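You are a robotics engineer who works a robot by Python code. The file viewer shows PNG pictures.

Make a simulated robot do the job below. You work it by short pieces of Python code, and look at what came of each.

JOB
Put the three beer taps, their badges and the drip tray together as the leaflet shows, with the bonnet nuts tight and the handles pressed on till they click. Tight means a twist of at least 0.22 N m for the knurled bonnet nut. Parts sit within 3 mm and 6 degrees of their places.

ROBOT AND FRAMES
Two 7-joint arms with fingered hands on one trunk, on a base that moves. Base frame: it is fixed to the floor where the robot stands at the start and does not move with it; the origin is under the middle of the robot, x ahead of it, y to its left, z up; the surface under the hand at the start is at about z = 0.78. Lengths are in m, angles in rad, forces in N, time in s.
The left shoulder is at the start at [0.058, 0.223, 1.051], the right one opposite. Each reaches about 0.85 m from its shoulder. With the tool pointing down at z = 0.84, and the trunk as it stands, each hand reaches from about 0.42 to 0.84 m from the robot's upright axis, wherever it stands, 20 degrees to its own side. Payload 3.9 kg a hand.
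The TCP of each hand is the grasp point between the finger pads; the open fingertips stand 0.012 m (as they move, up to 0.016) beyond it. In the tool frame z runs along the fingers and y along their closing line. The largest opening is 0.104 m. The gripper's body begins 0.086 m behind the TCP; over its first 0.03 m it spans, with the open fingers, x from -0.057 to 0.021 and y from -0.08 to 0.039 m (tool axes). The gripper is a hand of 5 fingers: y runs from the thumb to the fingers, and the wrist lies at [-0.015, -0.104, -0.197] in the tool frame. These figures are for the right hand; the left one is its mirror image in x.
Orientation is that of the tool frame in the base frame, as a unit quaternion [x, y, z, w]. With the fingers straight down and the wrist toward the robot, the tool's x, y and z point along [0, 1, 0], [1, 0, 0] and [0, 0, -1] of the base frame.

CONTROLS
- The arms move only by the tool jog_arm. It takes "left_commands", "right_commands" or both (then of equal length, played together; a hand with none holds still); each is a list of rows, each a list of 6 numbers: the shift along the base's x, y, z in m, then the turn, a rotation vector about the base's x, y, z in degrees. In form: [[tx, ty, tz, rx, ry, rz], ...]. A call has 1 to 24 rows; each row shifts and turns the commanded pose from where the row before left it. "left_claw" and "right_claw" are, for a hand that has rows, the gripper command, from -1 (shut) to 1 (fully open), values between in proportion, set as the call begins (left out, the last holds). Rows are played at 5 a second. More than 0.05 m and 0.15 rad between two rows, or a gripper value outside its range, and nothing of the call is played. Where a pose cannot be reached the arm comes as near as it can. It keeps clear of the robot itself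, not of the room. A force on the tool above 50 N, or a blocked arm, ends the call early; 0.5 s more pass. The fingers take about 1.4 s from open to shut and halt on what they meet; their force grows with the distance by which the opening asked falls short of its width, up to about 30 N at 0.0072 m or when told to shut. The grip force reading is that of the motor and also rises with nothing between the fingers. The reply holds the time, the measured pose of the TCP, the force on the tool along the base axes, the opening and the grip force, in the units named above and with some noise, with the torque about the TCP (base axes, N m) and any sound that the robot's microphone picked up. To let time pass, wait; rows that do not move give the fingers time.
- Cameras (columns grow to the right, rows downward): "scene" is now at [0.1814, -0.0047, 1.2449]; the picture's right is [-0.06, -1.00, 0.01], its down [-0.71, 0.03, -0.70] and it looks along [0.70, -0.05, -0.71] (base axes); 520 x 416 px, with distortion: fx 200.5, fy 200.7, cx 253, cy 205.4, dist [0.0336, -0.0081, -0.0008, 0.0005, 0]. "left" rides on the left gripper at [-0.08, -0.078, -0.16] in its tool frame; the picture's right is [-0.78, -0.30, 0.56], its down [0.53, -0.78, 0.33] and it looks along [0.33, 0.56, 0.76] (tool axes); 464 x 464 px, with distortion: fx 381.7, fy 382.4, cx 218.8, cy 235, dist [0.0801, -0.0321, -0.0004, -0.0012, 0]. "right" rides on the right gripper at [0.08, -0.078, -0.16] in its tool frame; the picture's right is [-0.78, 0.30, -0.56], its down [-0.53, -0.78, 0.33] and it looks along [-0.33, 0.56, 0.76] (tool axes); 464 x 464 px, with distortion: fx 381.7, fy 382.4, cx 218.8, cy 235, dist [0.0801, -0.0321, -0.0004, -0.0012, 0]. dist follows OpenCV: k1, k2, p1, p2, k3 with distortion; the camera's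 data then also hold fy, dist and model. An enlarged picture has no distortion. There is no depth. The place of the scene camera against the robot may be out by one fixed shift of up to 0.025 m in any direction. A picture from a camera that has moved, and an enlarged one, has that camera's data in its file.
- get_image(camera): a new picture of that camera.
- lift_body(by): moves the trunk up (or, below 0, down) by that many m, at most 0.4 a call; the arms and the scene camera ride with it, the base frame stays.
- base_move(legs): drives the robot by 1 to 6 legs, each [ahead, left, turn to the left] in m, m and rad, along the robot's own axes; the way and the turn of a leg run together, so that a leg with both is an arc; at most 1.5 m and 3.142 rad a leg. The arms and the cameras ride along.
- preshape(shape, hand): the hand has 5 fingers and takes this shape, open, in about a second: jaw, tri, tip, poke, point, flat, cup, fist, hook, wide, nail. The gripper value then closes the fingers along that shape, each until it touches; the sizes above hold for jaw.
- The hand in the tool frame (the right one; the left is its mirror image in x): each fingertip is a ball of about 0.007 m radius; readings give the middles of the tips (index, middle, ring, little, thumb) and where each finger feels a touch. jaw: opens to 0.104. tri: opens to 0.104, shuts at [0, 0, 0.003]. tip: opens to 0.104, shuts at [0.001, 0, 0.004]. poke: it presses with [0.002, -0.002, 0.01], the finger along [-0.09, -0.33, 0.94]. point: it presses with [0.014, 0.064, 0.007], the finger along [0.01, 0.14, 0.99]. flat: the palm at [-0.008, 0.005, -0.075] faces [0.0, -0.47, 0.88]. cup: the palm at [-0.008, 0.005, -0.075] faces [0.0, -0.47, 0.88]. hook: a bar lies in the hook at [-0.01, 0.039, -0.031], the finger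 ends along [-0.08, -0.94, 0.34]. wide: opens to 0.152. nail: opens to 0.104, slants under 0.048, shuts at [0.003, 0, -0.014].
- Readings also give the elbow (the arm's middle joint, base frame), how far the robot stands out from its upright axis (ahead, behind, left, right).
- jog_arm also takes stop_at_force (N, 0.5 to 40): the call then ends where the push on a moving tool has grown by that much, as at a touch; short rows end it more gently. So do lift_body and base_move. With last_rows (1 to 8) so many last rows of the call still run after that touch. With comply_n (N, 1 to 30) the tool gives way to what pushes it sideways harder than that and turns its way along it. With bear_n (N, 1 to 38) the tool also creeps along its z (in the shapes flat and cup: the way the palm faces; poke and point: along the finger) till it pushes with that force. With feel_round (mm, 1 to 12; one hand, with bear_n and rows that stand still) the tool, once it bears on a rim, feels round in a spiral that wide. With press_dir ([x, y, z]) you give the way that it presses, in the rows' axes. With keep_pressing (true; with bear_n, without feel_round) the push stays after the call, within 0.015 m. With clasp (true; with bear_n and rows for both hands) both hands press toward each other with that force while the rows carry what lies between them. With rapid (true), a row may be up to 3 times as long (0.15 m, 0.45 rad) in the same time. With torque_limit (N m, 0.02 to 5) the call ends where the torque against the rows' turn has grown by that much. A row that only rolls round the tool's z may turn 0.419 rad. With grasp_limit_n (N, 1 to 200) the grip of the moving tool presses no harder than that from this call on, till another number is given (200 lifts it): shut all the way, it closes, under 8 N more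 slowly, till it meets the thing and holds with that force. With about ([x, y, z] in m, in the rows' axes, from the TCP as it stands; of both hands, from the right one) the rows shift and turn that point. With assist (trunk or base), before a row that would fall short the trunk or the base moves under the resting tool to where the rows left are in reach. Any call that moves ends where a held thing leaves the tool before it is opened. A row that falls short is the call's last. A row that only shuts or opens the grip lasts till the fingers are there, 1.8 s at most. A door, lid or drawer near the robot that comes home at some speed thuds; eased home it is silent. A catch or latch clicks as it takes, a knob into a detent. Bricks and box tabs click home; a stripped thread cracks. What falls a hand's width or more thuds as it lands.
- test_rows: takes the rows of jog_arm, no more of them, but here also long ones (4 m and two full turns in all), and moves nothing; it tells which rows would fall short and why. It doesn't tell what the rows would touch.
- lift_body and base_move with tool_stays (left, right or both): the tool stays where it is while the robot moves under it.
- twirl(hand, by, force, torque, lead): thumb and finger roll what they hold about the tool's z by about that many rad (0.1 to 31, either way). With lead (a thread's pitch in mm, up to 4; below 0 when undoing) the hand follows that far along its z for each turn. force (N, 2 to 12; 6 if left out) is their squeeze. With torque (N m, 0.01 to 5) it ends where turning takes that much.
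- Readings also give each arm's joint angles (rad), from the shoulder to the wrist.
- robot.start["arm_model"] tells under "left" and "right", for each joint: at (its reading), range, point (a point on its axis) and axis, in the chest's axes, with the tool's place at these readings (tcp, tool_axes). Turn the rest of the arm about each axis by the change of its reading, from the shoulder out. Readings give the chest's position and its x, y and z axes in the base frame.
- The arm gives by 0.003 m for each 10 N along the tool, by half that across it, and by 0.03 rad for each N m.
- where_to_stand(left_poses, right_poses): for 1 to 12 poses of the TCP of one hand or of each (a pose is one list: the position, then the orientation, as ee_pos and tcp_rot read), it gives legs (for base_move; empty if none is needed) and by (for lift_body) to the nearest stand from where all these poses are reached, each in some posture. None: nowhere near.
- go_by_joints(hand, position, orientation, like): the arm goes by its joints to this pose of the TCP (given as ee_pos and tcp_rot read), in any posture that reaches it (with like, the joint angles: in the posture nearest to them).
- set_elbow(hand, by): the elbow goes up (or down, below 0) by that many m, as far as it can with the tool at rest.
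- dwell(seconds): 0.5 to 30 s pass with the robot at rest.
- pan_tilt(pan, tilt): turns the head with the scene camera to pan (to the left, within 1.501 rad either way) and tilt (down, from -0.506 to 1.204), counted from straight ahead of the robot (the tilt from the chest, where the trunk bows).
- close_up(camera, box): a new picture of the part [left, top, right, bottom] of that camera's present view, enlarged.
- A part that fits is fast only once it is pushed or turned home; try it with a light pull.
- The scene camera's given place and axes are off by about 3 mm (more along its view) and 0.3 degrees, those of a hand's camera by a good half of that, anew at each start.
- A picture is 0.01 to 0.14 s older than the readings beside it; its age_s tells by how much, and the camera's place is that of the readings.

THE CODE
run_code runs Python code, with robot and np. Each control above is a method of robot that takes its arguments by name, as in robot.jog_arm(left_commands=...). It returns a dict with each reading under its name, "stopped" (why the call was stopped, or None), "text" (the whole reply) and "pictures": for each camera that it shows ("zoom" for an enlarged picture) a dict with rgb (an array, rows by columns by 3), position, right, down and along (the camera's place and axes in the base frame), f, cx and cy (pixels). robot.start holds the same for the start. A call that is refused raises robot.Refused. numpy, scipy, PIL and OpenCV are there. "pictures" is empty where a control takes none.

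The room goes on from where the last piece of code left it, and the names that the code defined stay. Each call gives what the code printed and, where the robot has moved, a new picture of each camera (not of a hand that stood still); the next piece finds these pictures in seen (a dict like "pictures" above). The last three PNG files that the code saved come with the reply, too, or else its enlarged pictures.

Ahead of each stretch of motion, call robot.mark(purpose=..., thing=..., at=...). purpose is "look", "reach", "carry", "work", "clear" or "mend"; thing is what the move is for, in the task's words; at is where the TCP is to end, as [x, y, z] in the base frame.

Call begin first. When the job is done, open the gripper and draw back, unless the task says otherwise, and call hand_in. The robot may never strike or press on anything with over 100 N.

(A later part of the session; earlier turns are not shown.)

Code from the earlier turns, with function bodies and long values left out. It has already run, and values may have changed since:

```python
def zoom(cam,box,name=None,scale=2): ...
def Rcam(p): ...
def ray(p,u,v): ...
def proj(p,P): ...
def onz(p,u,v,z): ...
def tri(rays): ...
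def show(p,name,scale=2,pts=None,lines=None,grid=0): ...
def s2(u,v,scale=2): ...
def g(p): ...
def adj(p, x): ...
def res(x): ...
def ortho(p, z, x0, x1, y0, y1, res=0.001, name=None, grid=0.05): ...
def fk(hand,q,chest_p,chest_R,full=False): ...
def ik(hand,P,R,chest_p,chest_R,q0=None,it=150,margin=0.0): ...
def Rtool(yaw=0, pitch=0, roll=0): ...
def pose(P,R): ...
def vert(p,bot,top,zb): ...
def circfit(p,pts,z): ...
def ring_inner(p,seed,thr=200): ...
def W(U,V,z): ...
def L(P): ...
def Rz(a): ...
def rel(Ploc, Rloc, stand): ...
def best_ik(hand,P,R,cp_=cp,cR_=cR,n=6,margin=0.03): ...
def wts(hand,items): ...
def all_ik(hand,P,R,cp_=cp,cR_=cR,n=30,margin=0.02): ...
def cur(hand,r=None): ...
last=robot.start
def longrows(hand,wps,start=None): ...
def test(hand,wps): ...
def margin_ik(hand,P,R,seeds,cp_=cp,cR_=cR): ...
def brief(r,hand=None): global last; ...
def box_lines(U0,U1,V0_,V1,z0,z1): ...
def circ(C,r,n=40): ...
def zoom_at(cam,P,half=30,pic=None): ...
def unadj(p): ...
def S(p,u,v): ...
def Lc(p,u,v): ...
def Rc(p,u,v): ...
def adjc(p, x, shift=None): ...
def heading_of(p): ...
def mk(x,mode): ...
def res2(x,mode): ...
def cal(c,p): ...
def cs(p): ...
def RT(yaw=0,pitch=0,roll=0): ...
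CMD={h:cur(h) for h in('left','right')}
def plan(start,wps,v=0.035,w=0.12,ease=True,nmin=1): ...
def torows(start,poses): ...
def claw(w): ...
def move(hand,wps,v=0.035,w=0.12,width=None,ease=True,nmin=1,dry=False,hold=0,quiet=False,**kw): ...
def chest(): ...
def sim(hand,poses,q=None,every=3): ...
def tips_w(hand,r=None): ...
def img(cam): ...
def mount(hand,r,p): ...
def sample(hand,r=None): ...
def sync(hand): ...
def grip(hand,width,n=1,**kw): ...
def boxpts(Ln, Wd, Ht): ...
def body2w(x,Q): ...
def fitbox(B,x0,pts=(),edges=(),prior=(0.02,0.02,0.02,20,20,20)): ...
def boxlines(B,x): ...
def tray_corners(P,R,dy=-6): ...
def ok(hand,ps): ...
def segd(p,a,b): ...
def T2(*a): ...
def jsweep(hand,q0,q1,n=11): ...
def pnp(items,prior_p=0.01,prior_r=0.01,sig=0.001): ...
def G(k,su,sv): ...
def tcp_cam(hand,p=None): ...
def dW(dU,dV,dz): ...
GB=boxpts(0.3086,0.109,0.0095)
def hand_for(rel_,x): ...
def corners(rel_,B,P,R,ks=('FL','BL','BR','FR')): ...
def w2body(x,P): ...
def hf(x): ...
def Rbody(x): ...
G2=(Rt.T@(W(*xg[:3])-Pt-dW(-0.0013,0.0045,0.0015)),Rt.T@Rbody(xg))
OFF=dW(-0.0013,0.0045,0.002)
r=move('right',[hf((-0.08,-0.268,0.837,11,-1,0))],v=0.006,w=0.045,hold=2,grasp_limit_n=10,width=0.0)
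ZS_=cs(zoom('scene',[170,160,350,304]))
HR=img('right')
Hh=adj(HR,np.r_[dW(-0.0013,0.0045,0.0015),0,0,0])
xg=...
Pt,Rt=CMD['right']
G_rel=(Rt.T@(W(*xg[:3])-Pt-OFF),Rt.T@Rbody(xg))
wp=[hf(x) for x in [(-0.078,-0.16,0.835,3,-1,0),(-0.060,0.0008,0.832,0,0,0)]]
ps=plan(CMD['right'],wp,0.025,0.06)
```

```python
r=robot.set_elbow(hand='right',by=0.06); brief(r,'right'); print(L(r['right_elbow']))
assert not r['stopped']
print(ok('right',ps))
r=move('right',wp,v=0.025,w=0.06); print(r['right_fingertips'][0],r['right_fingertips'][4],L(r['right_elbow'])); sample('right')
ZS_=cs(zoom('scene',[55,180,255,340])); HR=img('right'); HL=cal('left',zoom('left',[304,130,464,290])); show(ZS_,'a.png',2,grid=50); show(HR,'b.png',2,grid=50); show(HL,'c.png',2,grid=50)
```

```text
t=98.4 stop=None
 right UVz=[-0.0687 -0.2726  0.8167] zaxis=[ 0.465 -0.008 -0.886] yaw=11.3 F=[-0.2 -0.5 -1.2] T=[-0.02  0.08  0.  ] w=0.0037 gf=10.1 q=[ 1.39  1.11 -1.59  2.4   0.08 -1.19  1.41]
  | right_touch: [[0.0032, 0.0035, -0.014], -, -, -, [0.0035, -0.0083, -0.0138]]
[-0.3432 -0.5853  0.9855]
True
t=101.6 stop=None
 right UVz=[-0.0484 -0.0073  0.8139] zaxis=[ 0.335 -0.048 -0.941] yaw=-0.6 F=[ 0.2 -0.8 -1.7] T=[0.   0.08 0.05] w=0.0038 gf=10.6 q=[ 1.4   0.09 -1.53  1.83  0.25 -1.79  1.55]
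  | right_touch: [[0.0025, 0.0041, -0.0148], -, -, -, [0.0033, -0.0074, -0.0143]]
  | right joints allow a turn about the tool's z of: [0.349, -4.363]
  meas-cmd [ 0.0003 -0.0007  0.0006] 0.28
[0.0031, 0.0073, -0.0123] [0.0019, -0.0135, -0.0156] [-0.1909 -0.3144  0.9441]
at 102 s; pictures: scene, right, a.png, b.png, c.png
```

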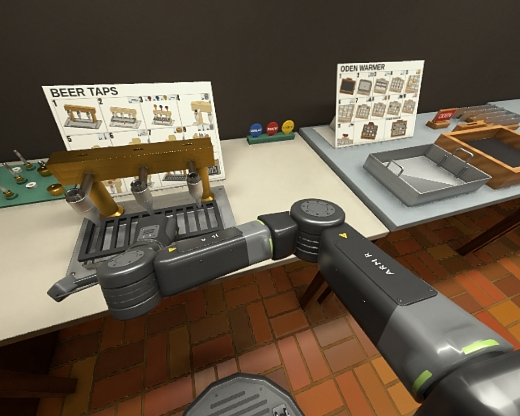

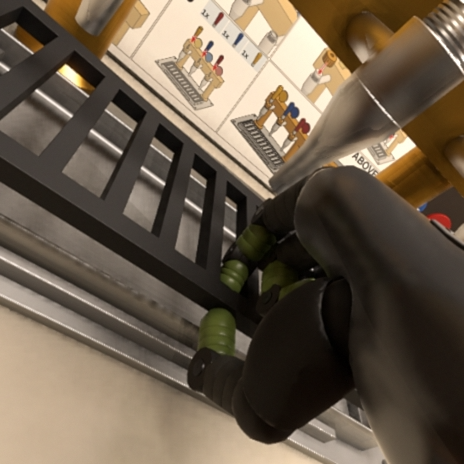

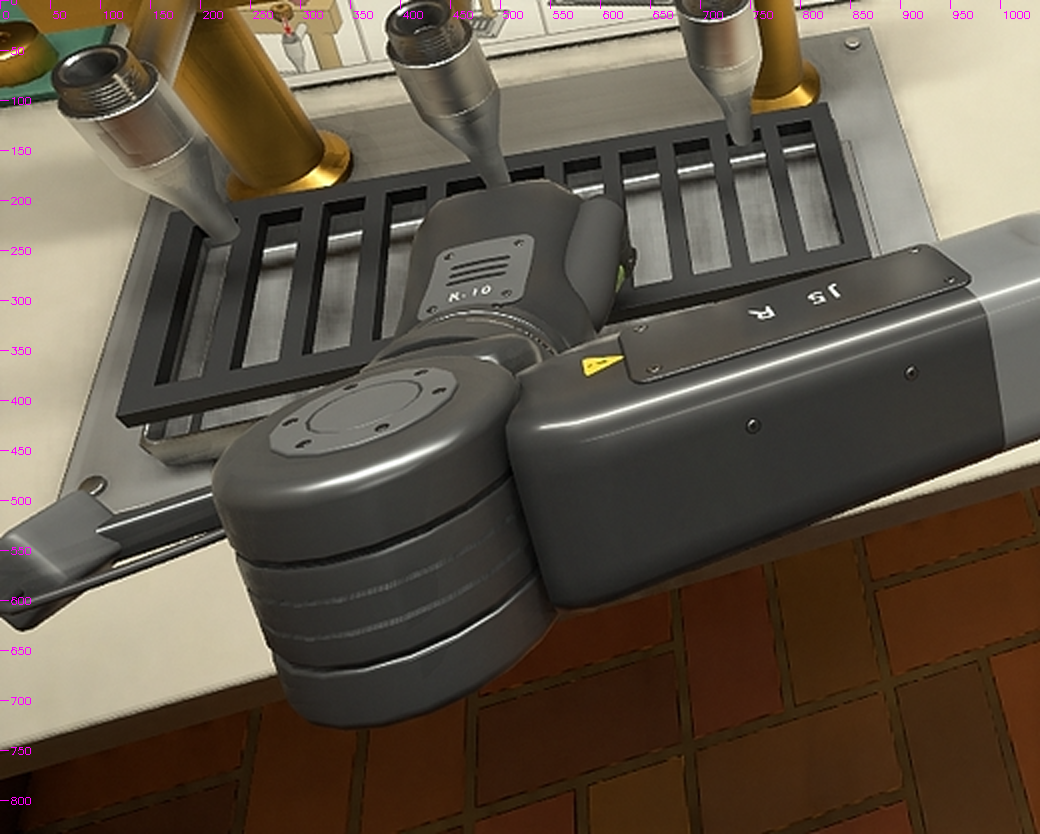

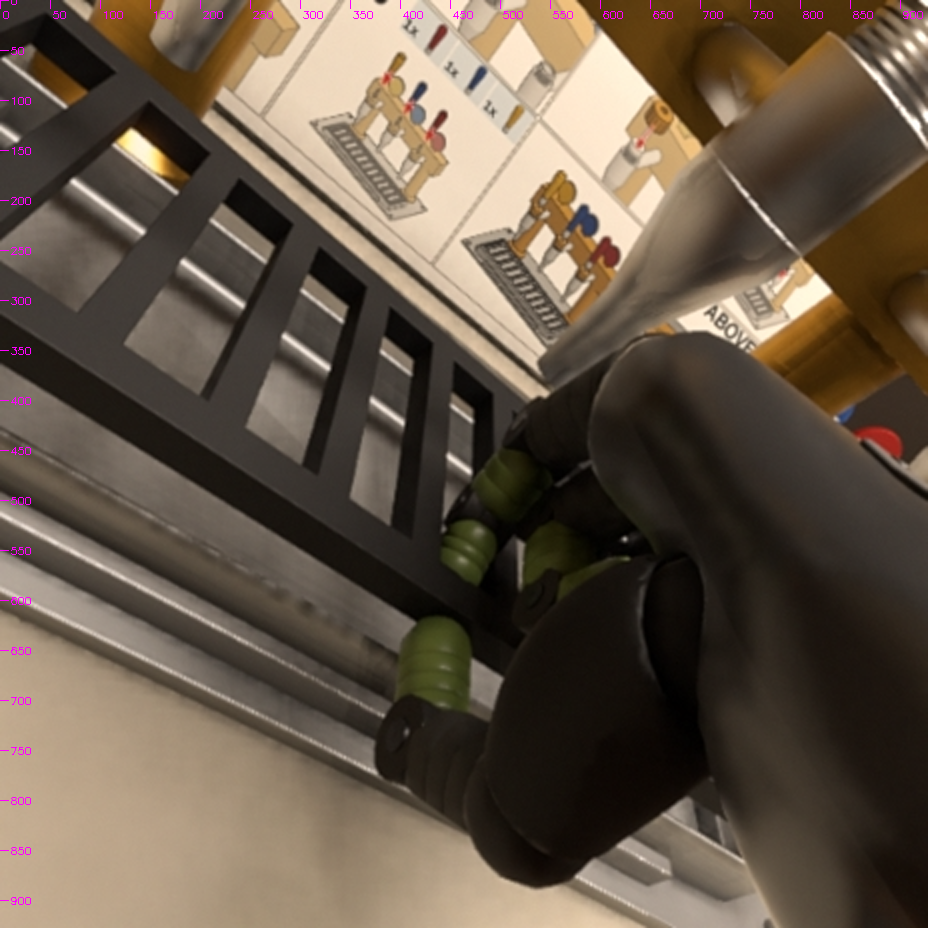

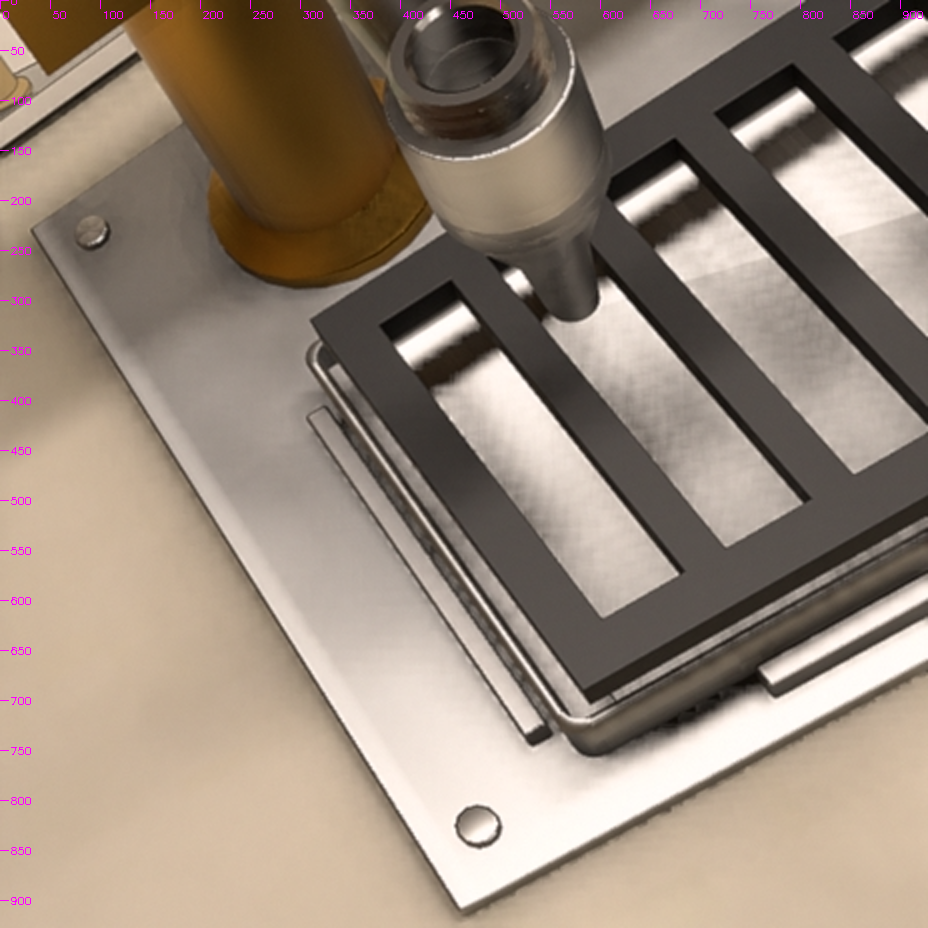

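```python
Z1=cs(zoom('scene',[65,205,135,275])); Z2=cs(zoom('scene',[175,185,245,255]))
show(Z1,'a.png',2,grid=50);show(Z2,'b.png',2,grid=50)
print('grate FL',T2((ZS_,(116,415)),(HL,(587,689))),'tray FL',T2((ZS_,(138,447)),(HL,(566,731))))
xg=fitbox(GB,[-0.06,0,0.832,0,0,0],pts=[(ZS_,'FL',(116,415)),(HL,'FL',(587,689)),(HL,'BL',(310,320)),(ZS_,'BR',(826,102)),(ZS_,'n-5a',(156,385)),(HL,'n-5a',(603,618)),(HL,'f-5a',(380,326)),(ZS_,'n5b',(842,246)),(ZS_,'f5b',(811,119)),(HL,'f-2b',(793,63))],prior=(0.05,0.05,0.03,30,30,30))
for k in ['FL','FR','BL','BR']: print(k,L(body2w(xg,GB[k])))
print('tray left rim in left cam',[L(onz(HL,*s2(*q),0.811)) for q in [(307,362),(553,718)]],'front',[L(onz(HL,*s2(*q),0.811)) for q in [(590,720),(926,529)]])
print('tray front rim in right cam',[L(onz(HR,*s2(*q),0.811)) for q in [(0,432),(742,868)]])
```

```text
grate FL (array([-0.0649,  0.1506,  0.8426]), array([0.0002, 0.0002])) tray FL (array([-0.0599,  0.1588,  0.8116]), array([0.0006, 0.0006]))
fit [-0.0611 -0.0028  0.8352  1.1379 -0.6055  2.2639] rms 0.3
FL [-0.0642  0.1514  0.8413]
FR [-0.058  -0.1569  0.8291]
BL [0.0448 0.1536 0.8425]
BR [ 0.051  -0.1547  0.8303]
tray left rim in left cam [array([0.0541, 0.1594, 0.811 ]), array([-0.0552,  0.1593,  0.811 ])] front [array([-0.0596,  0.1532,  0.811 ]), array([-0.0586,  0.0787,  0.811 ])]
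tray front rim in right cam [array([-0.0631,  0.0946,  0.811 ]), array([-0.0648, -0.1339,  0.811 ])]
at 102 s; pictures: a.png, b.png
```

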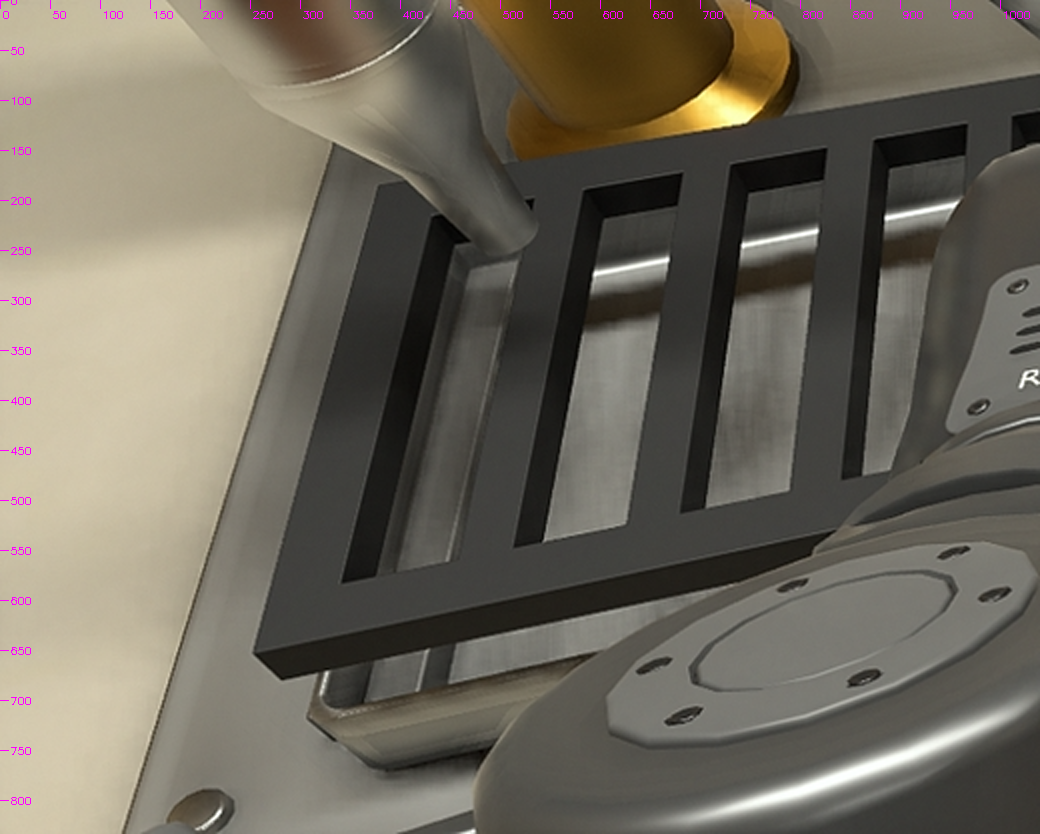

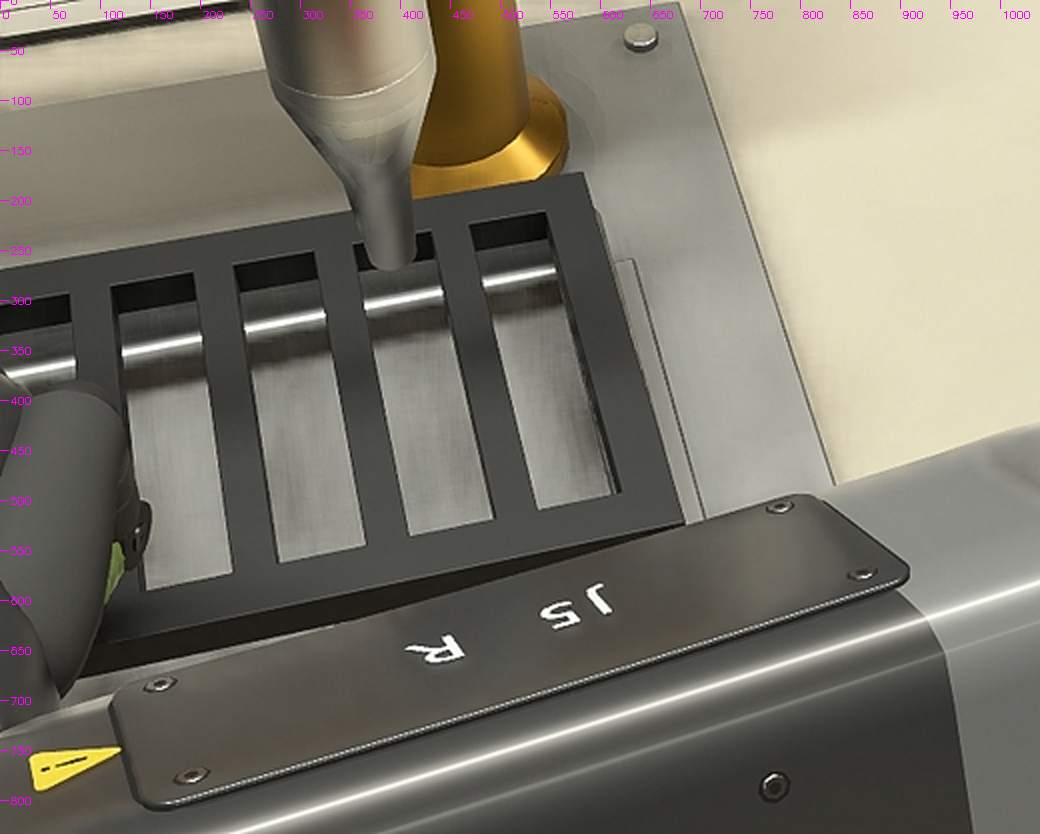

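```python
Pt,Rt=CMD['right']; OFF=np.zeros(3); G_rel=(Rt.T@(W(*xg[:3])-Pt),Rt.T@Rbody(xg))
r=move('right',[hf((-0.058,0.001,0.833,0.1,3,0)),hf((-0.0565,0.001,0.8275,0.1,6.3,0))],v=0.003,w=0.025,stop_at_force=3); print(r['right_fingertips'][0],r['right_fingertips'][4])
Z1=cs(zoom('scene',[65,205,135,275])); Z2=cs(zoom('scene',[175,185,245,255])); HL=cal('left',zoom('left',[334,160,464,290]))
show(Z1,'a.png',2,grid=50);show(Z2,'b.png',2,grid=50);show(HL,'c.png',2,grid=50)
```

```text
t=103.4 stop=None
 right UVz=[-0.0459 -0.0033  0.8054] zaxis=[ 0.219 -0.09  -0.971] yaw=-1.0 F=[-0.5 -0.6 -1.6] T=[-0.03  0.1   0.01] w=0.0038 gf=10.0 q=[ 1.4   0.05 -1.47  1.74  0.36 -1.8   1.48]
  | right_touch: [[0.0031, 0.0037, -0.0136], -, -, -, [0.0027, -0.0079, -0.0133]]
  | right joints allow a turn about the tool's z of: [1.571, -3.491]
  meas-cmd [0.001  0.0007 0.001 ] 0.03
[0.0031, 0.0073, -0.0123] [0.0019, -0.0135, -0.0156]
at 103 s; pictures: scene, right, a.png, b.png, c.png
```

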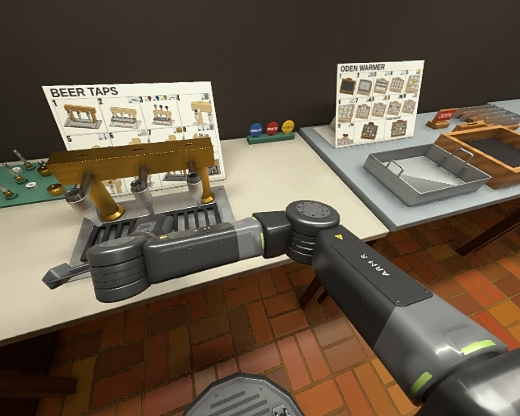

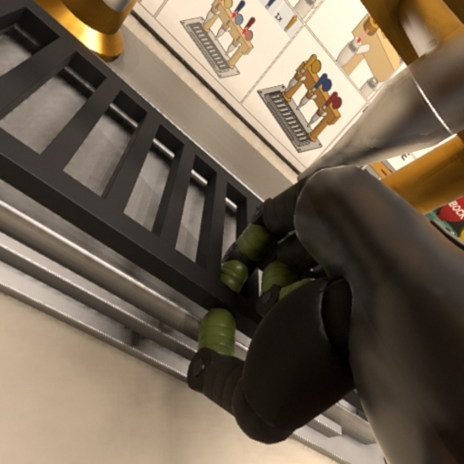

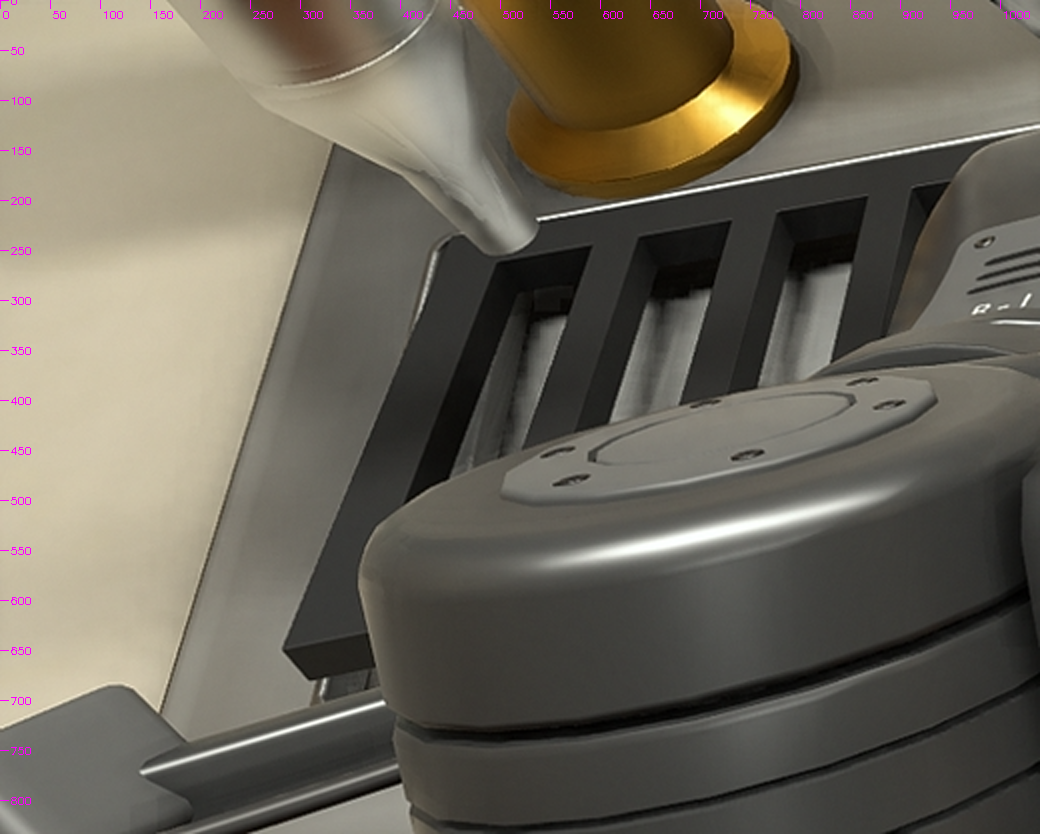

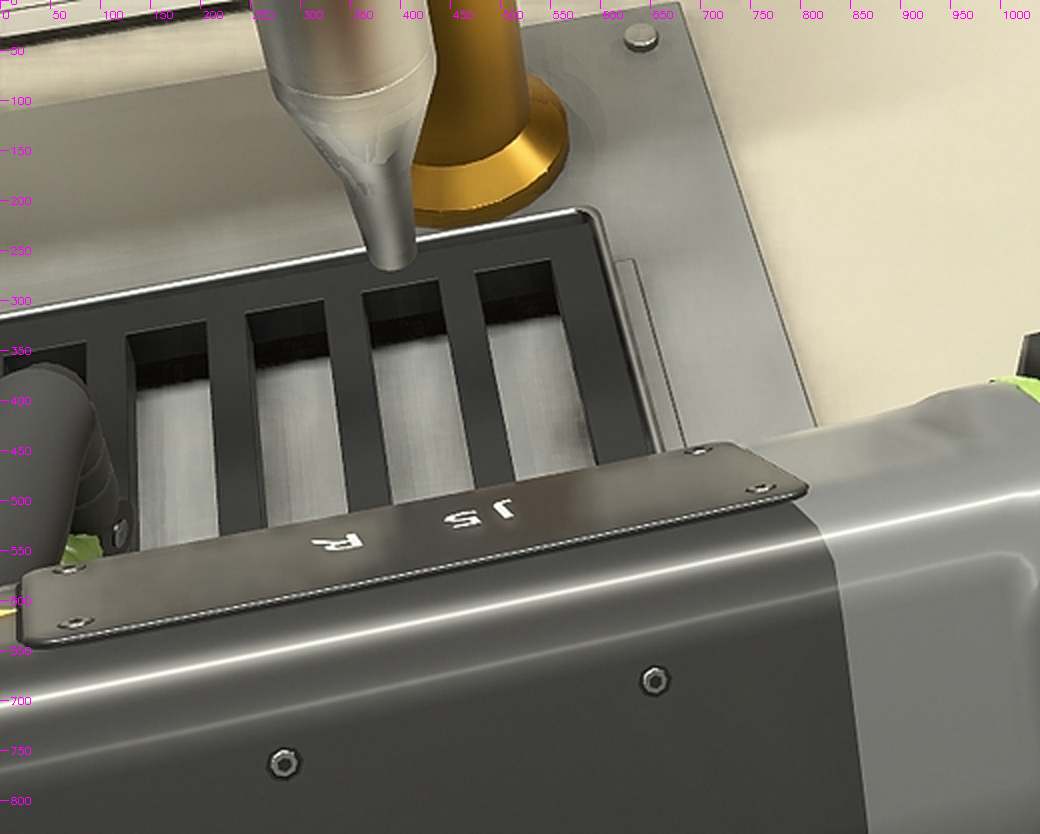

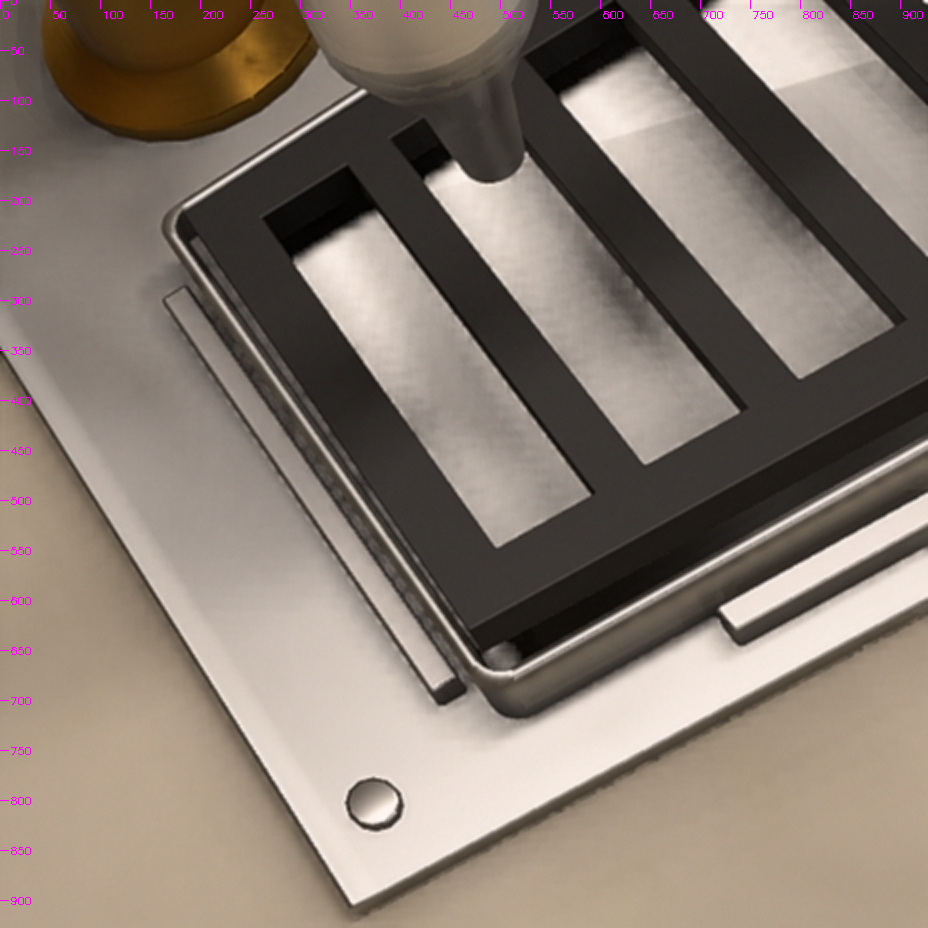

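```python
xg=fitbox(GB,[-0.056,0,0.828,0,6,0],pts=[(Z1,'FL',(282,649)),(Z1,'FLb',(308,681)),(HL,'FL',(470,629)),(HL,'BL',(184,211)),(Z1,'f-5a',(496,263)),(HL,'f-5a',(261,217)),(HL,'n-5a',(497,548)),(Z1,'f-3a',(777,213)),(Z2,'f5b',(550,259)),(Z2,'f2a',(125,336)),(HL,'n-3b',(908,320))],prior=(0.05,0.05,0.03,30,30,30))
for k in ['FL','FLb','FRb','BL','BR','BLb','BRb']: print(k,L(body2w(xg,GB[k])))
print('back rim',[L(onz(p,*s2(*q),0.811)) for p,q in [(Z1,(540,220)),(Z1,(1038,127)),(Z2,(0,317)),(Z2,(575,210)),(HL,(185,205)),(HL,(365,90))]])
print('front rim',[L(onz(HL,*s2(*q),0.811)) for q in [(520,673),(926,441)]])
```

```text
fit [-0.0572  0.0011  0.8276 -0.6758  7.2094  0.1616] rms 0.31
FL [-0.0553  0.1554  0.8281]
FLb [-0.0565  0.1554  0.8186]
FRb [-0.0603 -0.1532  0.8178]
BL [0.0528 0.1541 0.8144]
BR [ 0.0491 -0.1545  0.8135]
BLb [0.0516 0.1541 0.8049]
BRb [ 0.0479 -0.1544  0.8041]
back rim [array([0.0556, 0.1387, 0.811 ]), array([0.0561, 0.0386, 0.811 ]), array([ 0.0565, -0.0166,  0.811 ]), array([ 0.0571, -0.1524,  0.811 ]), array([0.0567, 0.1532, 0.811 ]), array([0.0566, 0.1141, 0.811 ])]
front rim [array([-0.0603,  0.1522,  0.811 ]), array([-0.0591,  0.079 ,  0.811 ])]
at 103 s; pictures: none, as the robot has not moved
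```

```python
Pt,Rt=CMD['right']; G_rel=(Rt.T@(W(*xg[:3])-Pt),Rt.T@Rbody(xg))
r=move('right',[hf((-0.0543,0.001,0.8265,0.25,6.8,0)),hf((-0.0543,0.001,0.8225,0.25,5.6,0))],v=0.002,w=0.02,stop_at_force=2.5)
Z2=cs(zoom('scene',[175,185,245,255])); HL=cal('left',zoom('left',[334,160,464,290])); HR=img('right')
show(HR,'a.png',2,grid=50);show(Z2,'b.png',2,grid=50);show(HL,'c.png',2,grid=50)
```

```text
t=105.0 stop=stopped in row 6 (right hand): the force on the tool changed by as much as was asked; the commanded pose now lies on the row's line, as far along as the tool got
 right UVz=[-0.0438 -0.0032  0.8051] zaxis=[ 0.238 -0.091 -0.967] yaw=0.0 F=[ 0.2  0.8 -1.9] T=[-0.01  0.08  0.04] w=0.0041 gf=10.0 q=[ 1.4   0.06 -1.48  1.74  0.35 -1.78  1.47]
  | right_touch: [[0.0031, 0.004, -0.0144], -, -, -, [0.0028, -0.0097, -0.0128]]
  | right joints allow a turn about the tool's z of: [1.571, -3.491]
  | stopped in row 6 (right hand): the force on the tool changed by as much as was asked; the commanded pose now lies on the row's line, as far along as the tool got
  meas-cmd [0. 0. 0.] 0.0
at 105 s; pictures: scene, right, a.png, b.png, c.png
```

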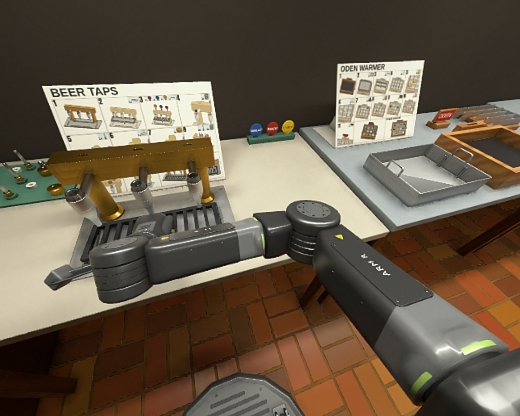

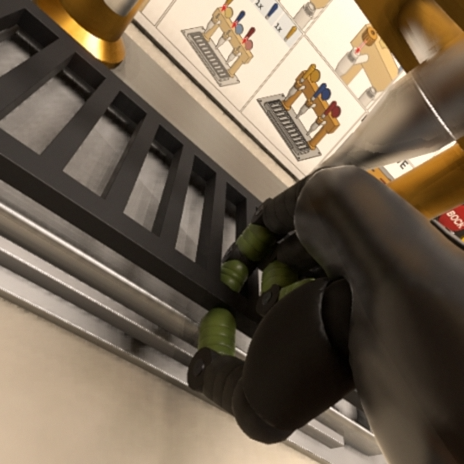

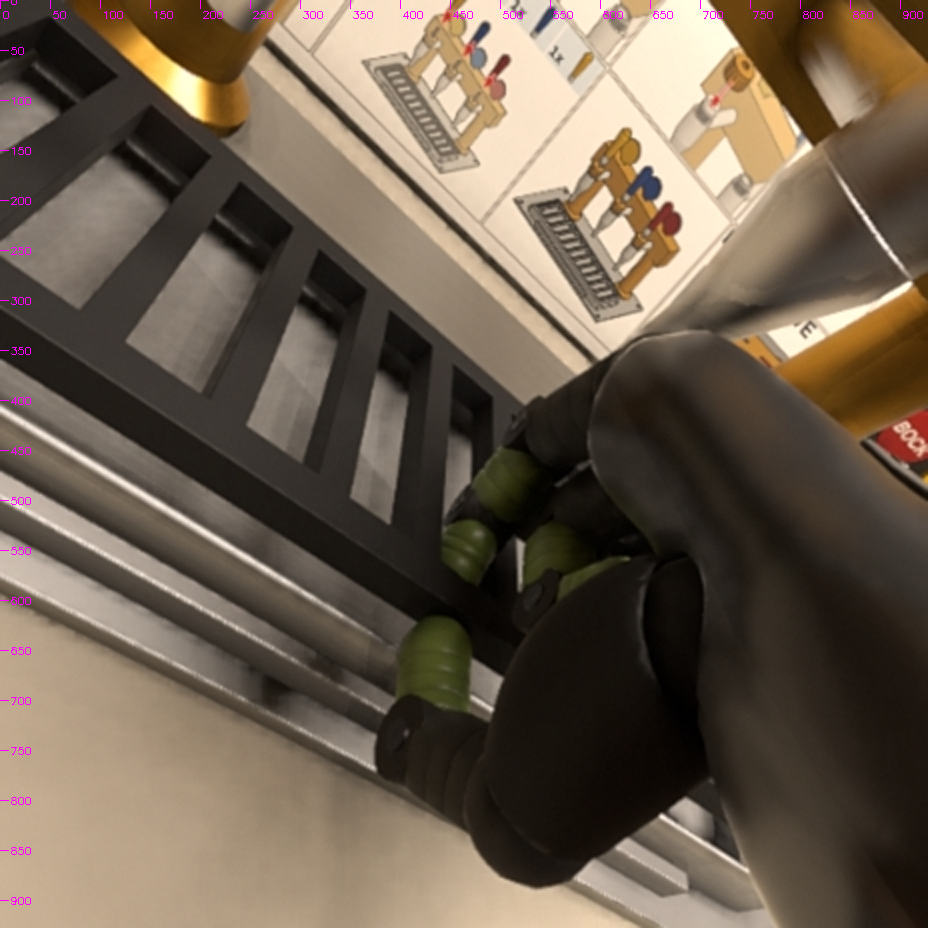

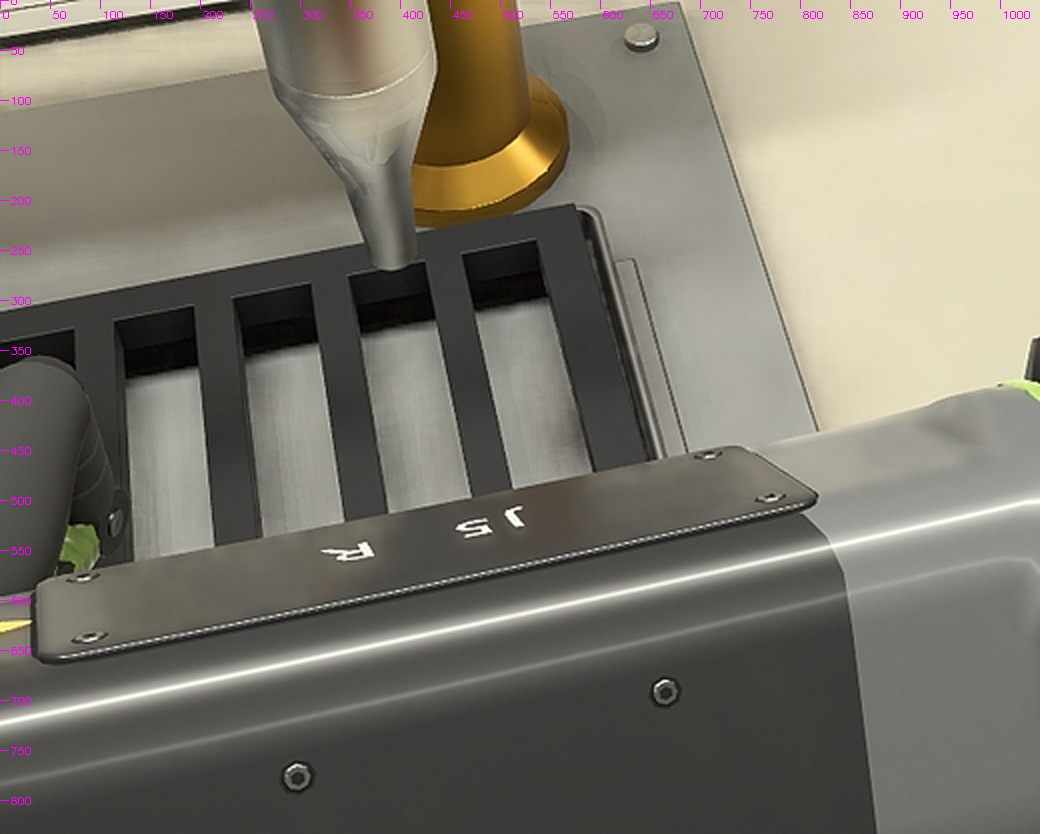

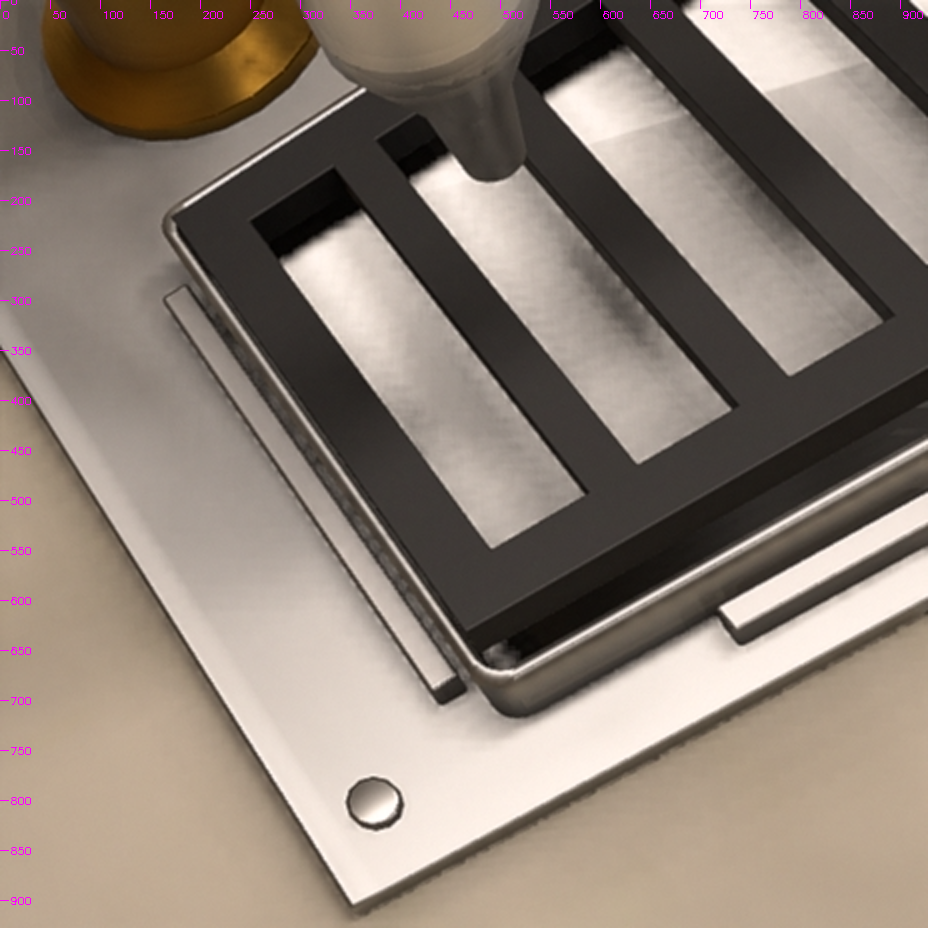

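```python
P,R=CMD['right']
r=move('right',[(P+dW(-0.0003,-0.0013,-0.0005),R)],v=0.003,ease=False,quiet=True)
robot.mark(purpose='clear',thing='drip tray grate',at=list(W(-0.1,-0.05,0.9)))
r=grip('right',0.02,n=3)
Z2=cs(zoom('scene',[175,185,245,255])); HL=cal('left',zoom('left',[334,160,464,290])); HR=img('right')
show(HR,'a.png',2,grid=50);show(Z2,'b.png',2,grid=50);show(HL,'c.png',2,grid=50)
```

```text
t=107.1 stop=None
 right UVz=[-0.0453 -0.0038  0.8039] zaxis=[ 0.245 -0.093 -0.965] yaw=-0.0 F=[-3.3  0.1 -0.2] T=[-0.01  0.01 -0.01] w=0.0216 gf=0.1 q=[ 1.4   0.06 -1.49  1.75  0.34 -1.78  1.48]
  | left_mean force: [-0.19, 0.14, 0.03]
  | right_mean force: [-0.26, -0.02, 0.29]
  | right_touch: [-, -, -, -, [-0.002, -0.0134, -0.0072]]
  | right joints allow a turn about the tool's z of: [1.571, -3.491]
at 107 s; pictures: scene, right, a.png, b.png, c.png
```

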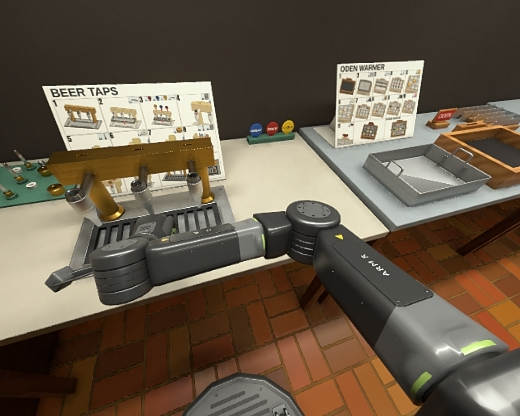

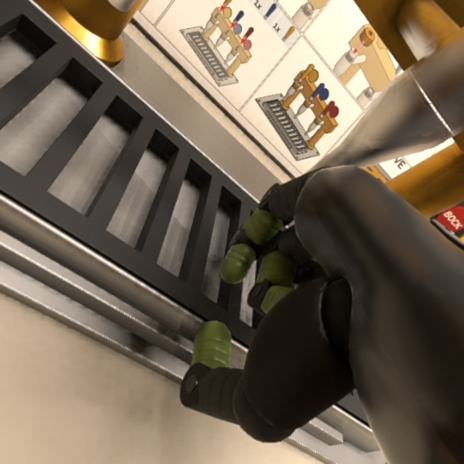

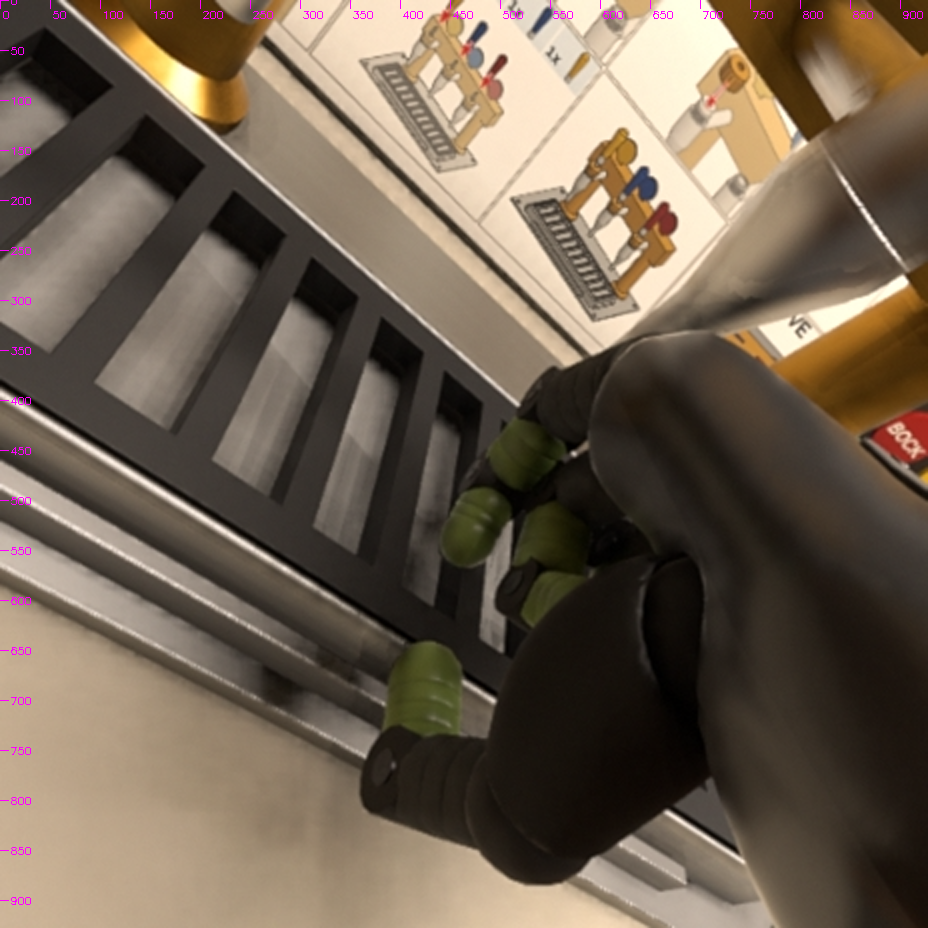

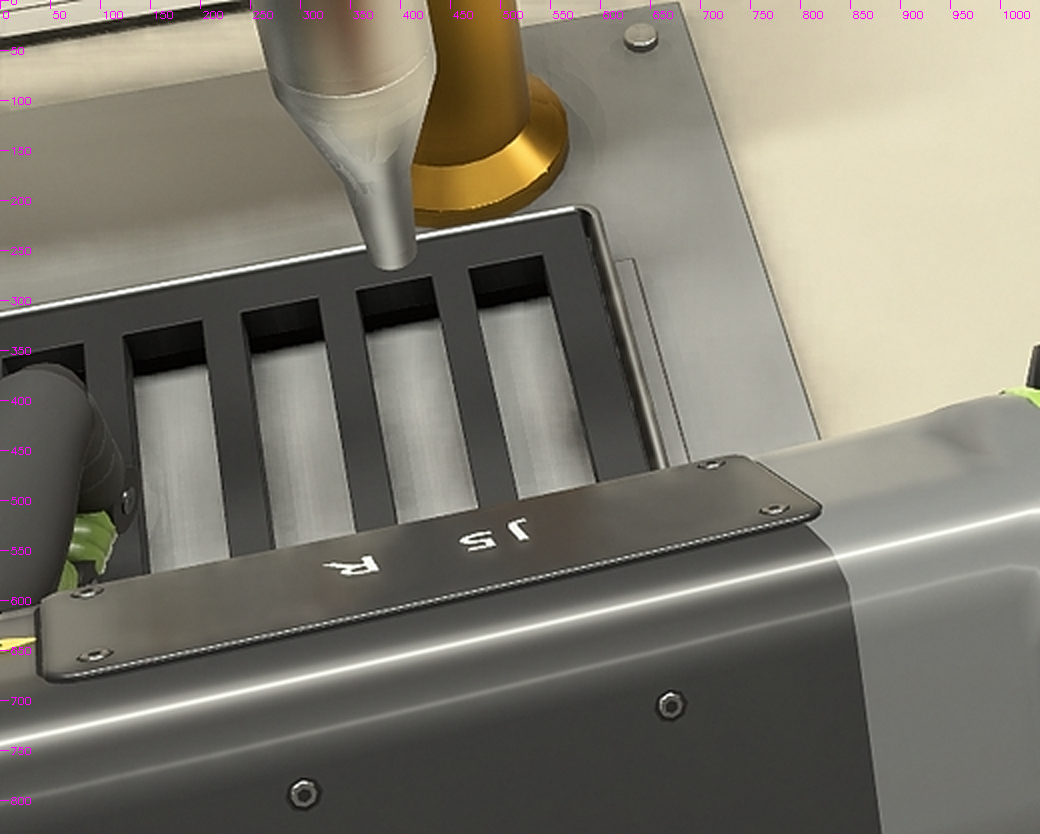

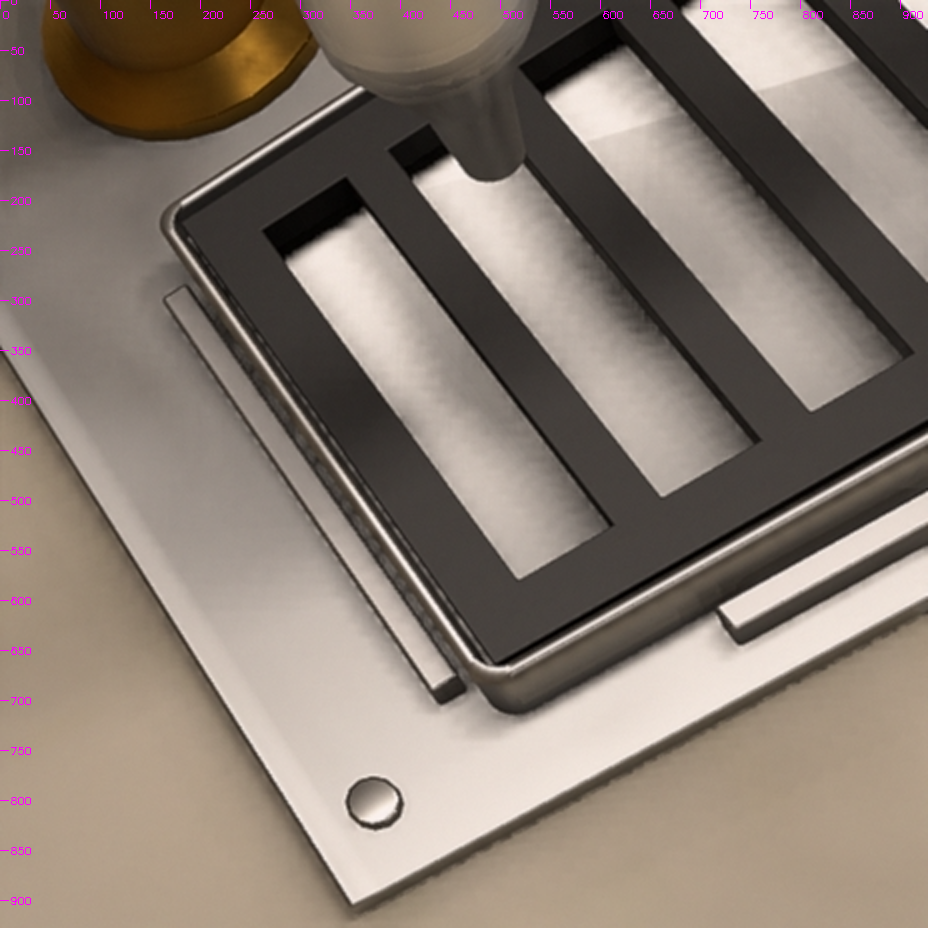

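```python
def bright(p,gain=4):
    q=dict(p); q['rgb']=np.clip(p['rgb'].astype(float)*gain,0,255); return q
L0=cal('left',robot.start['pictures']['left']); L1=img('left')
show(bright(L0,3),'a.png',2,grid=50); show(bright(L1,3),'b.png',2,grid=50); show(bright(img('scene'),3),'c.png',2,grid=50)
```

```text
at 107 s; pictures: a.png, b.png, c.png
```

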